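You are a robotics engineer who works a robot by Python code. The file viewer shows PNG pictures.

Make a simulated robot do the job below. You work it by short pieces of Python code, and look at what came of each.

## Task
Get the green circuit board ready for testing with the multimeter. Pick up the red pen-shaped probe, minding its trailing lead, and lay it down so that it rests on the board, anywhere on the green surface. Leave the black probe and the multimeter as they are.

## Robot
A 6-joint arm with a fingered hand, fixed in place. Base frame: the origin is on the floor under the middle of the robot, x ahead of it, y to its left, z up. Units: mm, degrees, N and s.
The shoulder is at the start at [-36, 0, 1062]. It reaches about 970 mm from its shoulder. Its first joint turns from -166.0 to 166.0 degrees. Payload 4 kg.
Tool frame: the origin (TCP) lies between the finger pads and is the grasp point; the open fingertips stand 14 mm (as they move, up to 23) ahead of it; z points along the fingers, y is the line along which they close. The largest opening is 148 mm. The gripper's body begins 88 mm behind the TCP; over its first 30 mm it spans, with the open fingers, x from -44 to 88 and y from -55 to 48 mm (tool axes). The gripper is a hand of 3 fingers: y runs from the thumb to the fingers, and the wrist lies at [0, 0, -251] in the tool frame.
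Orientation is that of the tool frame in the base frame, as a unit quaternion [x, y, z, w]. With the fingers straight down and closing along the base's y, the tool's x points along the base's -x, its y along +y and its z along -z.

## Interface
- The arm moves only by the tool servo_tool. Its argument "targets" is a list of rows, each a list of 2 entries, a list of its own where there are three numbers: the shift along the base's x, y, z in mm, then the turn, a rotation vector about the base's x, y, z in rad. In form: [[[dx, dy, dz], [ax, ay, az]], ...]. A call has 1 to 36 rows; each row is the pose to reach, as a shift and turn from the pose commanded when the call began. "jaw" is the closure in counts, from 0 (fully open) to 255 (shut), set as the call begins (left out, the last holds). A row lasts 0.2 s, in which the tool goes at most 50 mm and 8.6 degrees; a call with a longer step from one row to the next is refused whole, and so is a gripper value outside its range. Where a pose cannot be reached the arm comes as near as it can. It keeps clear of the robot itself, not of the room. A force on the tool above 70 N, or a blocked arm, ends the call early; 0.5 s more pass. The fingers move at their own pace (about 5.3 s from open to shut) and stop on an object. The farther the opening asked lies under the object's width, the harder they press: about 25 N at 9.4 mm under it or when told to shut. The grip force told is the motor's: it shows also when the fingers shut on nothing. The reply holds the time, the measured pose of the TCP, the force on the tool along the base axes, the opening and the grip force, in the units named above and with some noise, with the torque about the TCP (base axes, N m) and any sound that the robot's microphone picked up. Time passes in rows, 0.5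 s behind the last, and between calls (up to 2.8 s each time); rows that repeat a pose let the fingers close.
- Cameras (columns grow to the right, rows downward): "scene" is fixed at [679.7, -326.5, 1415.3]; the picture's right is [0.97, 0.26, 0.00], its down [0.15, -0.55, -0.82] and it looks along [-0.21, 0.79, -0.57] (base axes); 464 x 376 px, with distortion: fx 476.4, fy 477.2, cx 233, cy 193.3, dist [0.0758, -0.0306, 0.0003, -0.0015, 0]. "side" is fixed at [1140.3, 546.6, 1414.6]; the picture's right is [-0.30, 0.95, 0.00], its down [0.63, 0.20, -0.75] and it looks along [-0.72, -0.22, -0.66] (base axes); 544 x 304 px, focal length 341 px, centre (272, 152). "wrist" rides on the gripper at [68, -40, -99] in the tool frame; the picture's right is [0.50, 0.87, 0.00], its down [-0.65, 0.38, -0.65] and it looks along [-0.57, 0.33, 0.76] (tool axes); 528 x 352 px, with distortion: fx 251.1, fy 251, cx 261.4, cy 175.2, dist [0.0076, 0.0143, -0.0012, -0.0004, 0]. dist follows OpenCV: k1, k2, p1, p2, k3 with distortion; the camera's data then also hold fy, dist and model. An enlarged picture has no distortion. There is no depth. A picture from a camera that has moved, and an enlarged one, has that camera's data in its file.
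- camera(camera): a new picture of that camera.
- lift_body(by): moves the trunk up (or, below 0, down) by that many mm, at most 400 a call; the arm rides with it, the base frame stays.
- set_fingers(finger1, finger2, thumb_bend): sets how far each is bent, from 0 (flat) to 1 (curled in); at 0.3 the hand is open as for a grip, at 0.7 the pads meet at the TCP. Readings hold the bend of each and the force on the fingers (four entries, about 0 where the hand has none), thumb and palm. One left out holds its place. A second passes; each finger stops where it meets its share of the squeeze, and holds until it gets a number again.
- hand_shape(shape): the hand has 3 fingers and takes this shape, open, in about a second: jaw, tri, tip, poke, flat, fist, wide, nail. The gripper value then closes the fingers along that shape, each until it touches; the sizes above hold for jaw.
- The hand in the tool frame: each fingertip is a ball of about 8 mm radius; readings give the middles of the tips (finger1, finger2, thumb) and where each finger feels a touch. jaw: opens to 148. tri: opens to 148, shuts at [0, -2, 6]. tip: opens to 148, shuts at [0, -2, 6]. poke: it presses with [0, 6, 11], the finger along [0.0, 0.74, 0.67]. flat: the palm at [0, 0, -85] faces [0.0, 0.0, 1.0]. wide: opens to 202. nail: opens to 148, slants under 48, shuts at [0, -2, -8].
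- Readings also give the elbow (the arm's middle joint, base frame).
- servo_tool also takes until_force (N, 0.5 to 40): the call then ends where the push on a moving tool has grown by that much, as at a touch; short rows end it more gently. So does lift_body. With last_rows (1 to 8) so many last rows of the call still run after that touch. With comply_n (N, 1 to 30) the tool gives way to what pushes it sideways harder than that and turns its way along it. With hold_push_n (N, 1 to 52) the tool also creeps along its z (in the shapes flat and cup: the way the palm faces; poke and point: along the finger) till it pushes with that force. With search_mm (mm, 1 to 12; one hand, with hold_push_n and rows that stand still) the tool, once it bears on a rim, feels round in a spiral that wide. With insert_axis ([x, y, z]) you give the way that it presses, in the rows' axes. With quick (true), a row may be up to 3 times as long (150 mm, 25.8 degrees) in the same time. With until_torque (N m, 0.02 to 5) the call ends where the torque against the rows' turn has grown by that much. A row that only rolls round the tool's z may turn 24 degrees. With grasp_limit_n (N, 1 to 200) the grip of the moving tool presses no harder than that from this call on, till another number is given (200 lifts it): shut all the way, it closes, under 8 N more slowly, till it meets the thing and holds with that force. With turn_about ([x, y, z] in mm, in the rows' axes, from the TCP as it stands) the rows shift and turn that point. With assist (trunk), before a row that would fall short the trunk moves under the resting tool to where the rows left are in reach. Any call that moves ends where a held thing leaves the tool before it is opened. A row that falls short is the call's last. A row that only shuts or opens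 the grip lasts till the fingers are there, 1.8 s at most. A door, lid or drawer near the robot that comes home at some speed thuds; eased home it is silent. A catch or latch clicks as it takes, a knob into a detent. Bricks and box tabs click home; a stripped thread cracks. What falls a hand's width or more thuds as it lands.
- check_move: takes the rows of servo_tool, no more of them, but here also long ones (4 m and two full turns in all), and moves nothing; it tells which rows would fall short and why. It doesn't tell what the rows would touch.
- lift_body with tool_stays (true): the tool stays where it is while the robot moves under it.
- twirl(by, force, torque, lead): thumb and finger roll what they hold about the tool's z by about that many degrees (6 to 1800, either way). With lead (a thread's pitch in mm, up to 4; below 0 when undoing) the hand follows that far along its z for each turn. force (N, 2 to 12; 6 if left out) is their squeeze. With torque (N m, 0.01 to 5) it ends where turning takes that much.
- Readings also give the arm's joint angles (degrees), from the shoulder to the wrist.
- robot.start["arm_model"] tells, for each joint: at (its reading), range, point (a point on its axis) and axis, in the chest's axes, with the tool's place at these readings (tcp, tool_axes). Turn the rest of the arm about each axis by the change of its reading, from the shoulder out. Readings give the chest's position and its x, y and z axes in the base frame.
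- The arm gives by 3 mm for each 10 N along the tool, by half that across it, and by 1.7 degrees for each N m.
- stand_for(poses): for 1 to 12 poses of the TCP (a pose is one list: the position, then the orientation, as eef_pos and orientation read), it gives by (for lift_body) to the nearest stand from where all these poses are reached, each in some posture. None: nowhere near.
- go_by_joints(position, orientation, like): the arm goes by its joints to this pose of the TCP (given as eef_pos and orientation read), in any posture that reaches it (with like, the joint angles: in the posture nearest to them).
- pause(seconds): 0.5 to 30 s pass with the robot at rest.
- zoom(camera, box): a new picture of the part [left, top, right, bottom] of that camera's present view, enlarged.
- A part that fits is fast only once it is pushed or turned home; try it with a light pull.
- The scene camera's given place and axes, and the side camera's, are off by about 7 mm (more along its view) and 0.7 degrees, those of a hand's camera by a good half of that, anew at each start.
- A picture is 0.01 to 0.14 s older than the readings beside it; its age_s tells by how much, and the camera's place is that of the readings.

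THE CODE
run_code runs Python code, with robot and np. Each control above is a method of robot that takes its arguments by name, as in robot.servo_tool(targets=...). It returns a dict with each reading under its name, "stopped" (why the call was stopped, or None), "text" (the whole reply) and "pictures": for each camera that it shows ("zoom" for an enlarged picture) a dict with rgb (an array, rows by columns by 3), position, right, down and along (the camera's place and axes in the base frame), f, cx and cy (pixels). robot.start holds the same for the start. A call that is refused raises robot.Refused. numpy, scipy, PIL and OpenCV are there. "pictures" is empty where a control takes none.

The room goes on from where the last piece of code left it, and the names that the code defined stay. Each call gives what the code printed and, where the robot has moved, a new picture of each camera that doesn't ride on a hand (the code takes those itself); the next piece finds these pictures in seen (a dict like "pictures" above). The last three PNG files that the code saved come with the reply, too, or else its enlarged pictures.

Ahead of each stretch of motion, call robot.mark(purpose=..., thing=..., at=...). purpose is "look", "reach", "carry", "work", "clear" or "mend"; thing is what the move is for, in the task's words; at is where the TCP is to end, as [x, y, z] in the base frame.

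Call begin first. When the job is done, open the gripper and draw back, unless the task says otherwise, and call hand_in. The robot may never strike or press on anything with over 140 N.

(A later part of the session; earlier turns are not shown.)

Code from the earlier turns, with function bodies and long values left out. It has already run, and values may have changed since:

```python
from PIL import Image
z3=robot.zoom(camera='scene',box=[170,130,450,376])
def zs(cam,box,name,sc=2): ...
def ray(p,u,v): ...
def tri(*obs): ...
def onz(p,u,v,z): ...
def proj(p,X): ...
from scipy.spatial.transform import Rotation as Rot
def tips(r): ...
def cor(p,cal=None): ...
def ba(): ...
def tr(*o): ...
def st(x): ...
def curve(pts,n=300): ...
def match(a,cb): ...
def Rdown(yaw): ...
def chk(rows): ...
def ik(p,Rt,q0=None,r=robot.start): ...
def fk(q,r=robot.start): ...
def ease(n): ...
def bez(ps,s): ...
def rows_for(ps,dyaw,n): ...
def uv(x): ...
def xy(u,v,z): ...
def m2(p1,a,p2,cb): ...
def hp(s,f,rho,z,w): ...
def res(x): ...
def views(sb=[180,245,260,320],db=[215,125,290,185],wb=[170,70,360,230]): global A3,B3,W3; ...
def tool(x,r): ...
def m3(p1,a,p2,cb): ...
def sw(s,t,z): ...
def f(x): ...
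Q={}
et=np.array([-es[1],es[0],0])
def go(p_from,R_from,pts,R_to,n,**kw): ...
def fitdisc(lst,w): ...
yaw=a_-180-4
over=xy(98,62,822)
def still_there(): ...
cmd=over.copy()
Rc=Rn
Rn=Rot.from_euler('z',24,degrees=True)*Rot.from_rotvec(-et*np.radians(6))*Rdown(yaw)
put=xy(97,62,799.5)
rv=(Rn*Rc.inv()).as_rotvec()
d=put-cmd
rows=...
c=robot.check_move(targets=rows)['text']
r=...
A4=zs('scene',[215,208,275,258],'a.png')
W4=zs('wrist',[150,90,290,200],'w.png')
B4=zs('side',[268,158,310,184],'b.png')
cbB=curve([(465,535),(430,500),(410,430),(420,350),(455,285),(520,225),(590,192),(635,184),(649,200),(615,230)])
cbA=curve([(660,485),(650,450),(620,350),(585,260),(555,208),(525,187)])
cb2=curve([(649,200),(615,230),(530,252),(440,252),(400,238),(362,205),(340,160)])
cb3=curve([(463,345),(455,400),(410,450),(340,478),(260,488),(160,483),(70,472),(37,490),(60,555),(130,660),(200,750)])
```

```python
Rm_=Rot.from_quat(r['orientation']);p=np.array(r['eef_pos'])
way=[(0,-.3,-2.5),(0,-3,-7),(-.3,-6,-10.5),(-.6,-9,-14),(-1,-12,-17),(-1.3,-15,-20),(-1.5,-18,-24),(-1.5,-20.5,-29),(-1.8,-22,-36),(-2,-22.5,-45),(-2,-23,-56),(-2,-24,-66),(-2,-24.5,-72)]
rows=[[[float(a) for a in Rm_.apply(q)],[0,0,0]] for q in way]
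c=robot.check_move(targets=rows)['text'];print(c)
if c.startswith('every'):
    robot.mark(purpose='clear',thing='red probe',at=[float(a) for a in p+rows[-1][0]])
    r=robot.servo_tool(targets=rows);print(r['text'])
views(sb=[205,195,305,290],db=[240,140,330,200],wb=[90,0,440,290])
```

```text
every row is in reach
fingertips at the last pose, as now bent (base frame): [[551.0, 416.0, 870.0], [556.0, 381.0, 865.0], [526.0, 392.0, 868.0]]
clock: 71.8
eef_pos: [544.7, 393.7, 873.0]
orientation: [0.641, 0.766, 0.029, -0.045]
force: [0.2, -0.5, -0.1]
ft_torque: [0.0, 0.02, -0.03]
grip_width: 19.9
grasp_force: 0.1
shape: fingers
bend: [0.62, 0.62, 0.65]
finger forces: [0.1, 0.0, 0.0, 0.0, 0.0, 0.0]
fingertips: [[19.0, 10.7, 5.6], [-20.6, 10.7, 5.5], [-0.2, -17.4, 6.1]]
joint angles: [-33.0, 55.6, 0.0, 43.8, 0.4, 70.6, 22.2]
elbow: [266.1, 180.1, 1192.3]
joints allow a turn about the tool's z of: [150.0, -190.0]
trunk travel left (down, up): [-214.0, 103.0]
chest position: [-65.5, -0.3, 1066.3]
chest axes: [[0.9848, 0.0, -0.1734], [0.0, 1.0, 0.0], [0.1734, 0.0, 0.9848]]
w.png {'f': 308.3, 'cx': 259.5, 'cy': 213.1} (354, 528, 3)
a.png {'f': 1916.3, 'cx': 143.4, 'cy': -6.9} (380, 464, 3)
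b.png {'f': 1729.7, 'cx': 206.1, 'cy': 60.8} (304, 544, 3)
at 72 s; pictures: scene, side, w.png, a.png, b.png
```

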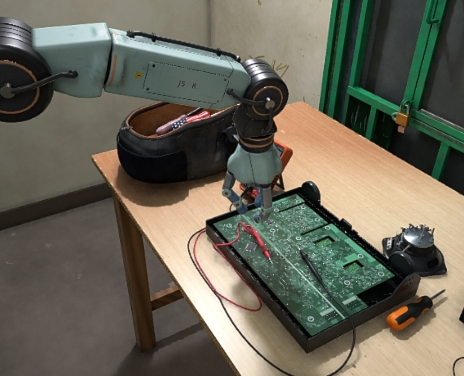

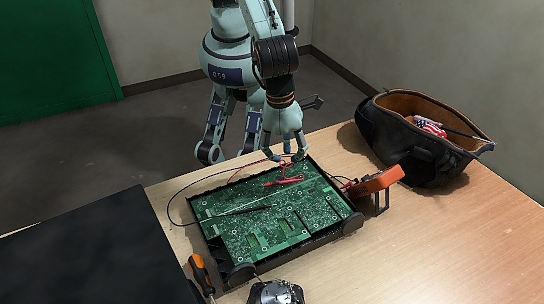

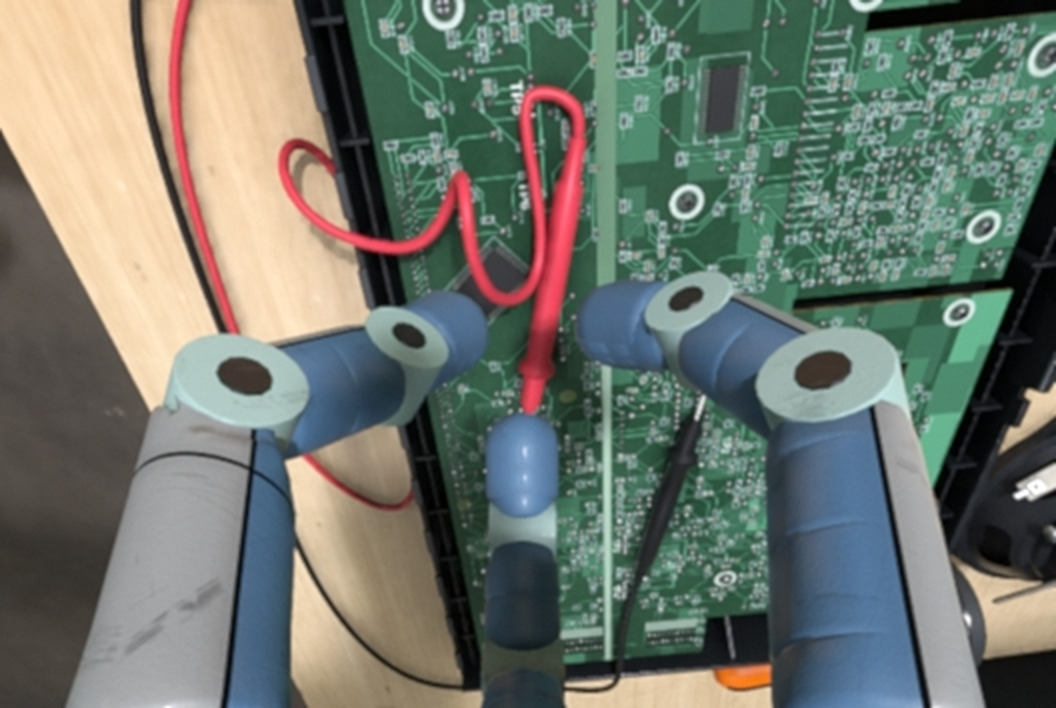

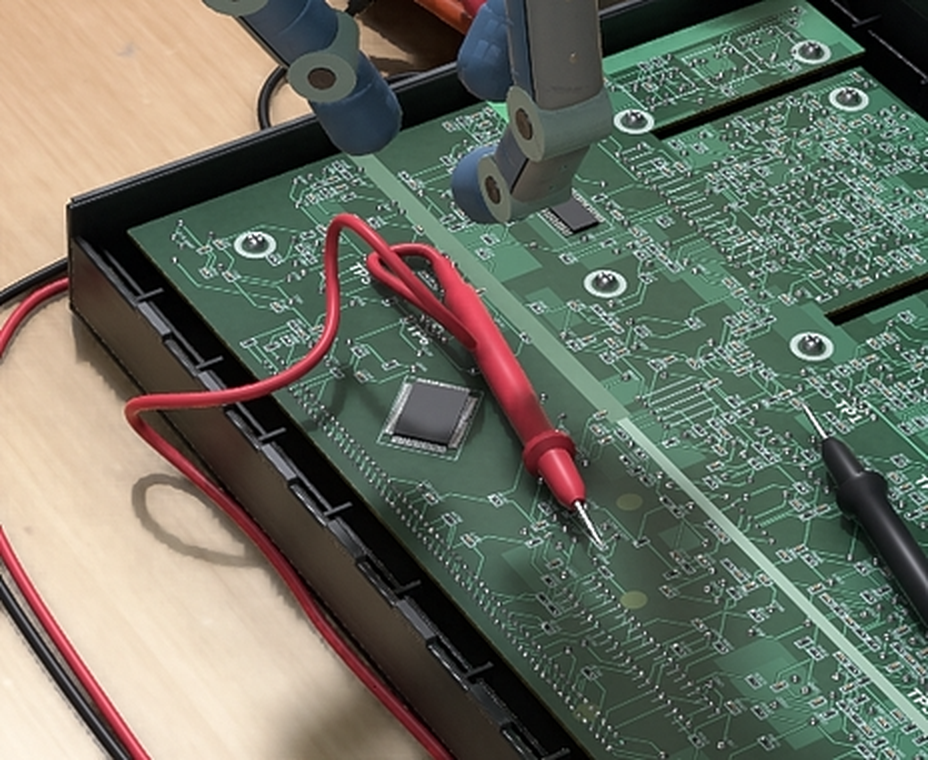

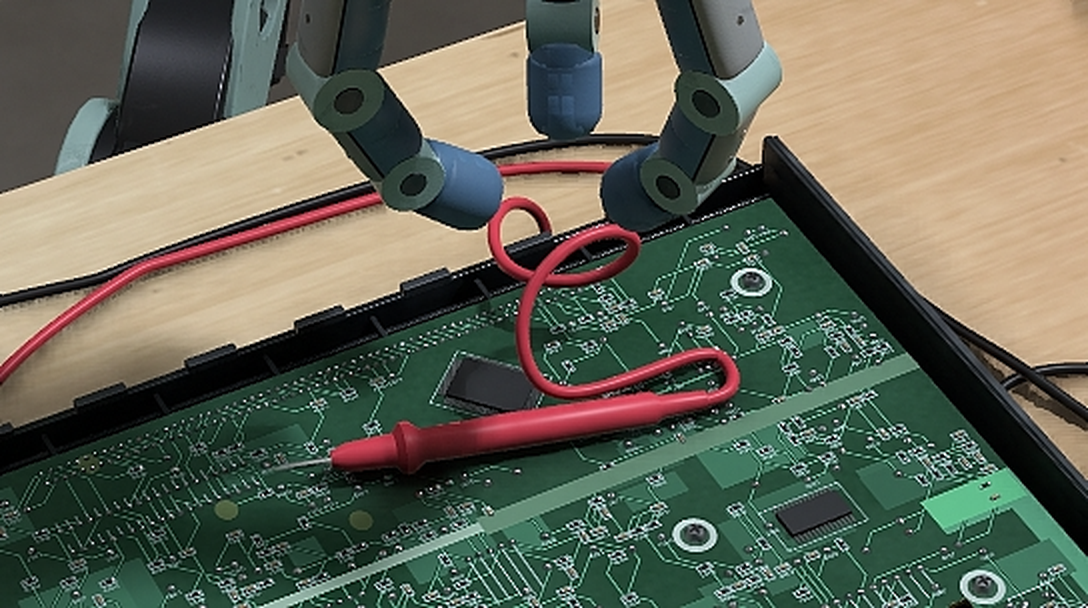

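```python
before={n:tr(*o)[0] for n,o in {'tip':[(A3,603,552),(B3,273,468)],'collar':[(A3,549,452),(B3,408,448)],'rear':[(A3,445,268),(B3,706,402)]}.items()}
print({n:uv(x) for n,x in before.items()})
p=np.array(r['eef_pos']);Rm_=Rot.from_quat(r['orientation']);end=np.array([430,255,975.])
rows=go(p,Rm_,[p+[-25,-30,70],end],Rdown(-80),20)
c=robot.check_move(targets=rows)['text'];print(c)
if c.startswith('every'):
    robot.mark(purpose='clear',thing='red probe',at=[float(a) for a in end])
    r=robot.servo_tool(targets=rows,jaw=0);print(r['text'])
A5=zs('scene',[205,195,305,290],'a.png')
D5=zs('side',[250,140,390,240],'b.png')
z=robot.zoom(camera='scene',box=[170,130,450,376])['pictures']['zoom']['rgb']
Image.fromarray(np.hstack([z3['pictures']['zoom']['rgb'],z])).resize((1392,570),Image.LANCZOS).save('c.png')
```

```text
{'tip': array([167. ,  34.8, 791.1]), 'collar': array([133.2,  43.1, 790.9]), 'rear': array([ 58.2,  61.2, 787.8])}
every row is in reach
fingertips at the last pose, as now bent (base frame): [[437.0, 276.0, 970.0], [444.0, 238.0, 970.0], [412.0, 253.0, 970.0]]
clock: 76.3
eef_pos: [428.9, 256.7, 975.5]
orientation: [0.641, 0.768, 0.001, 0.004]
force: [0.4, 0.9, -0.3]
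ft_torque: [0.0, -0.02, 0.01]
grip_width: 147.4
grasp_force: 0.1
shape: nail
bend: [0.3, 0.3, 0.3]
finger forces: [0.0, 0.0, 0.0, 0.0, 0.0, 0.0]
fingertips: [[70.3, 41.0, 5.3], [-71.3, 41.0, 6.1], [0.4, -82.1, 6.2]]
joint angles: [-31.0, 20.2, 0.0, 92.1, -6.4, 59.0, 23.7]
elbow: [159.5, 87.6, 1371.6]
joints allow a turn about the tool's z of: [150.0, -190.0]
trunk travel left (down, up): [-214.0, 103.0]
chest position: [-65.5, -0.3, 1066.3]
chest axes: [[0.9848, 0.0, -0.1735], [0.0, 1.0, 0.0], [0.1735, 0.0, 0.9848]]
a.png {'f': 1916.3, 'cx': 143.4, 'cy': -6.9} (380, 464, 3)
b.png {'f': 1037.8, 'cx': 126.1, 'cy': 36.5} (304, 544, 3)
at 76 s; pictures: scene, side, a.png, b.png, c.png
```

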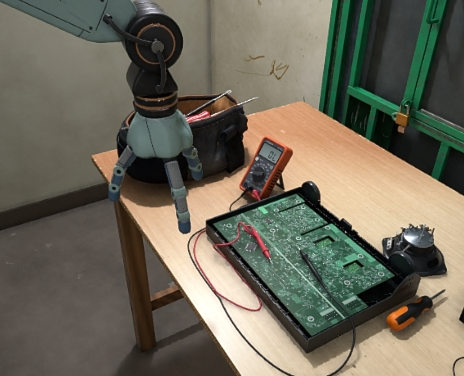

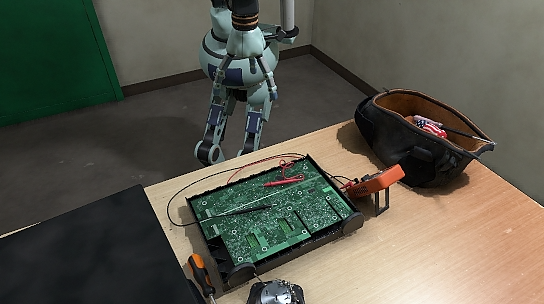

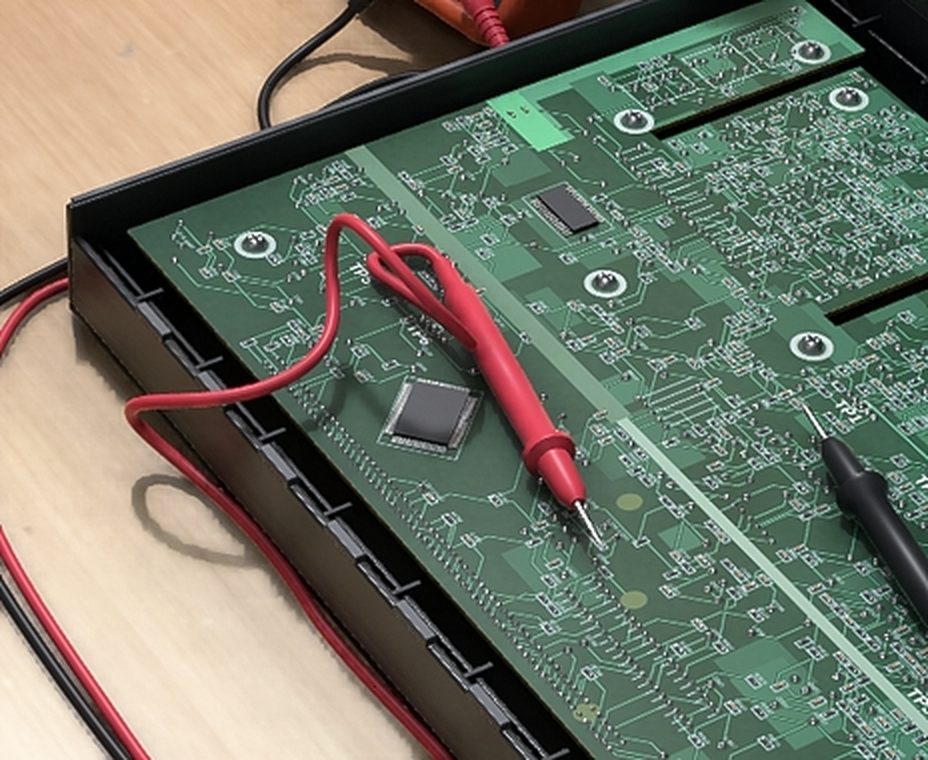

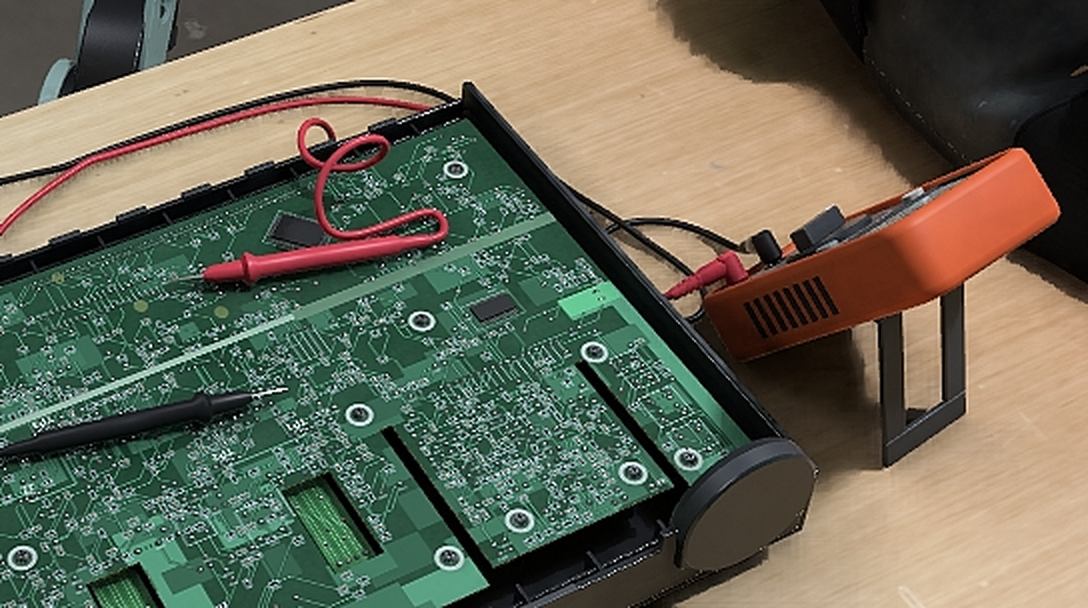

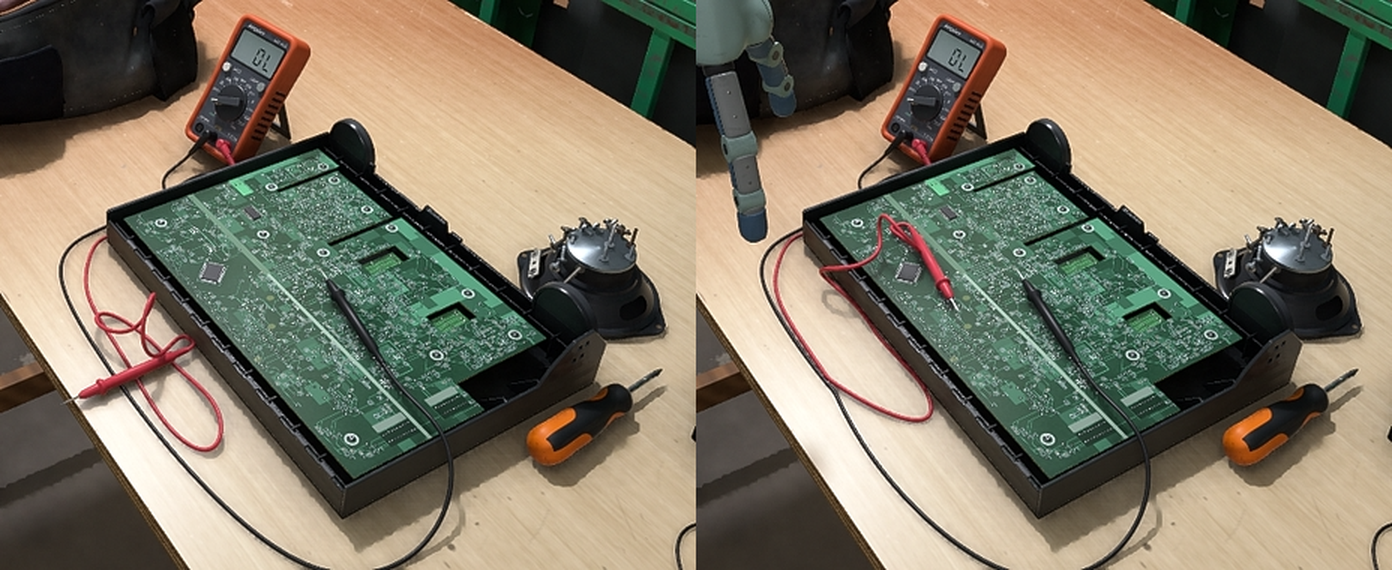

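Request:
hand_in()

```text
Handed in.
```

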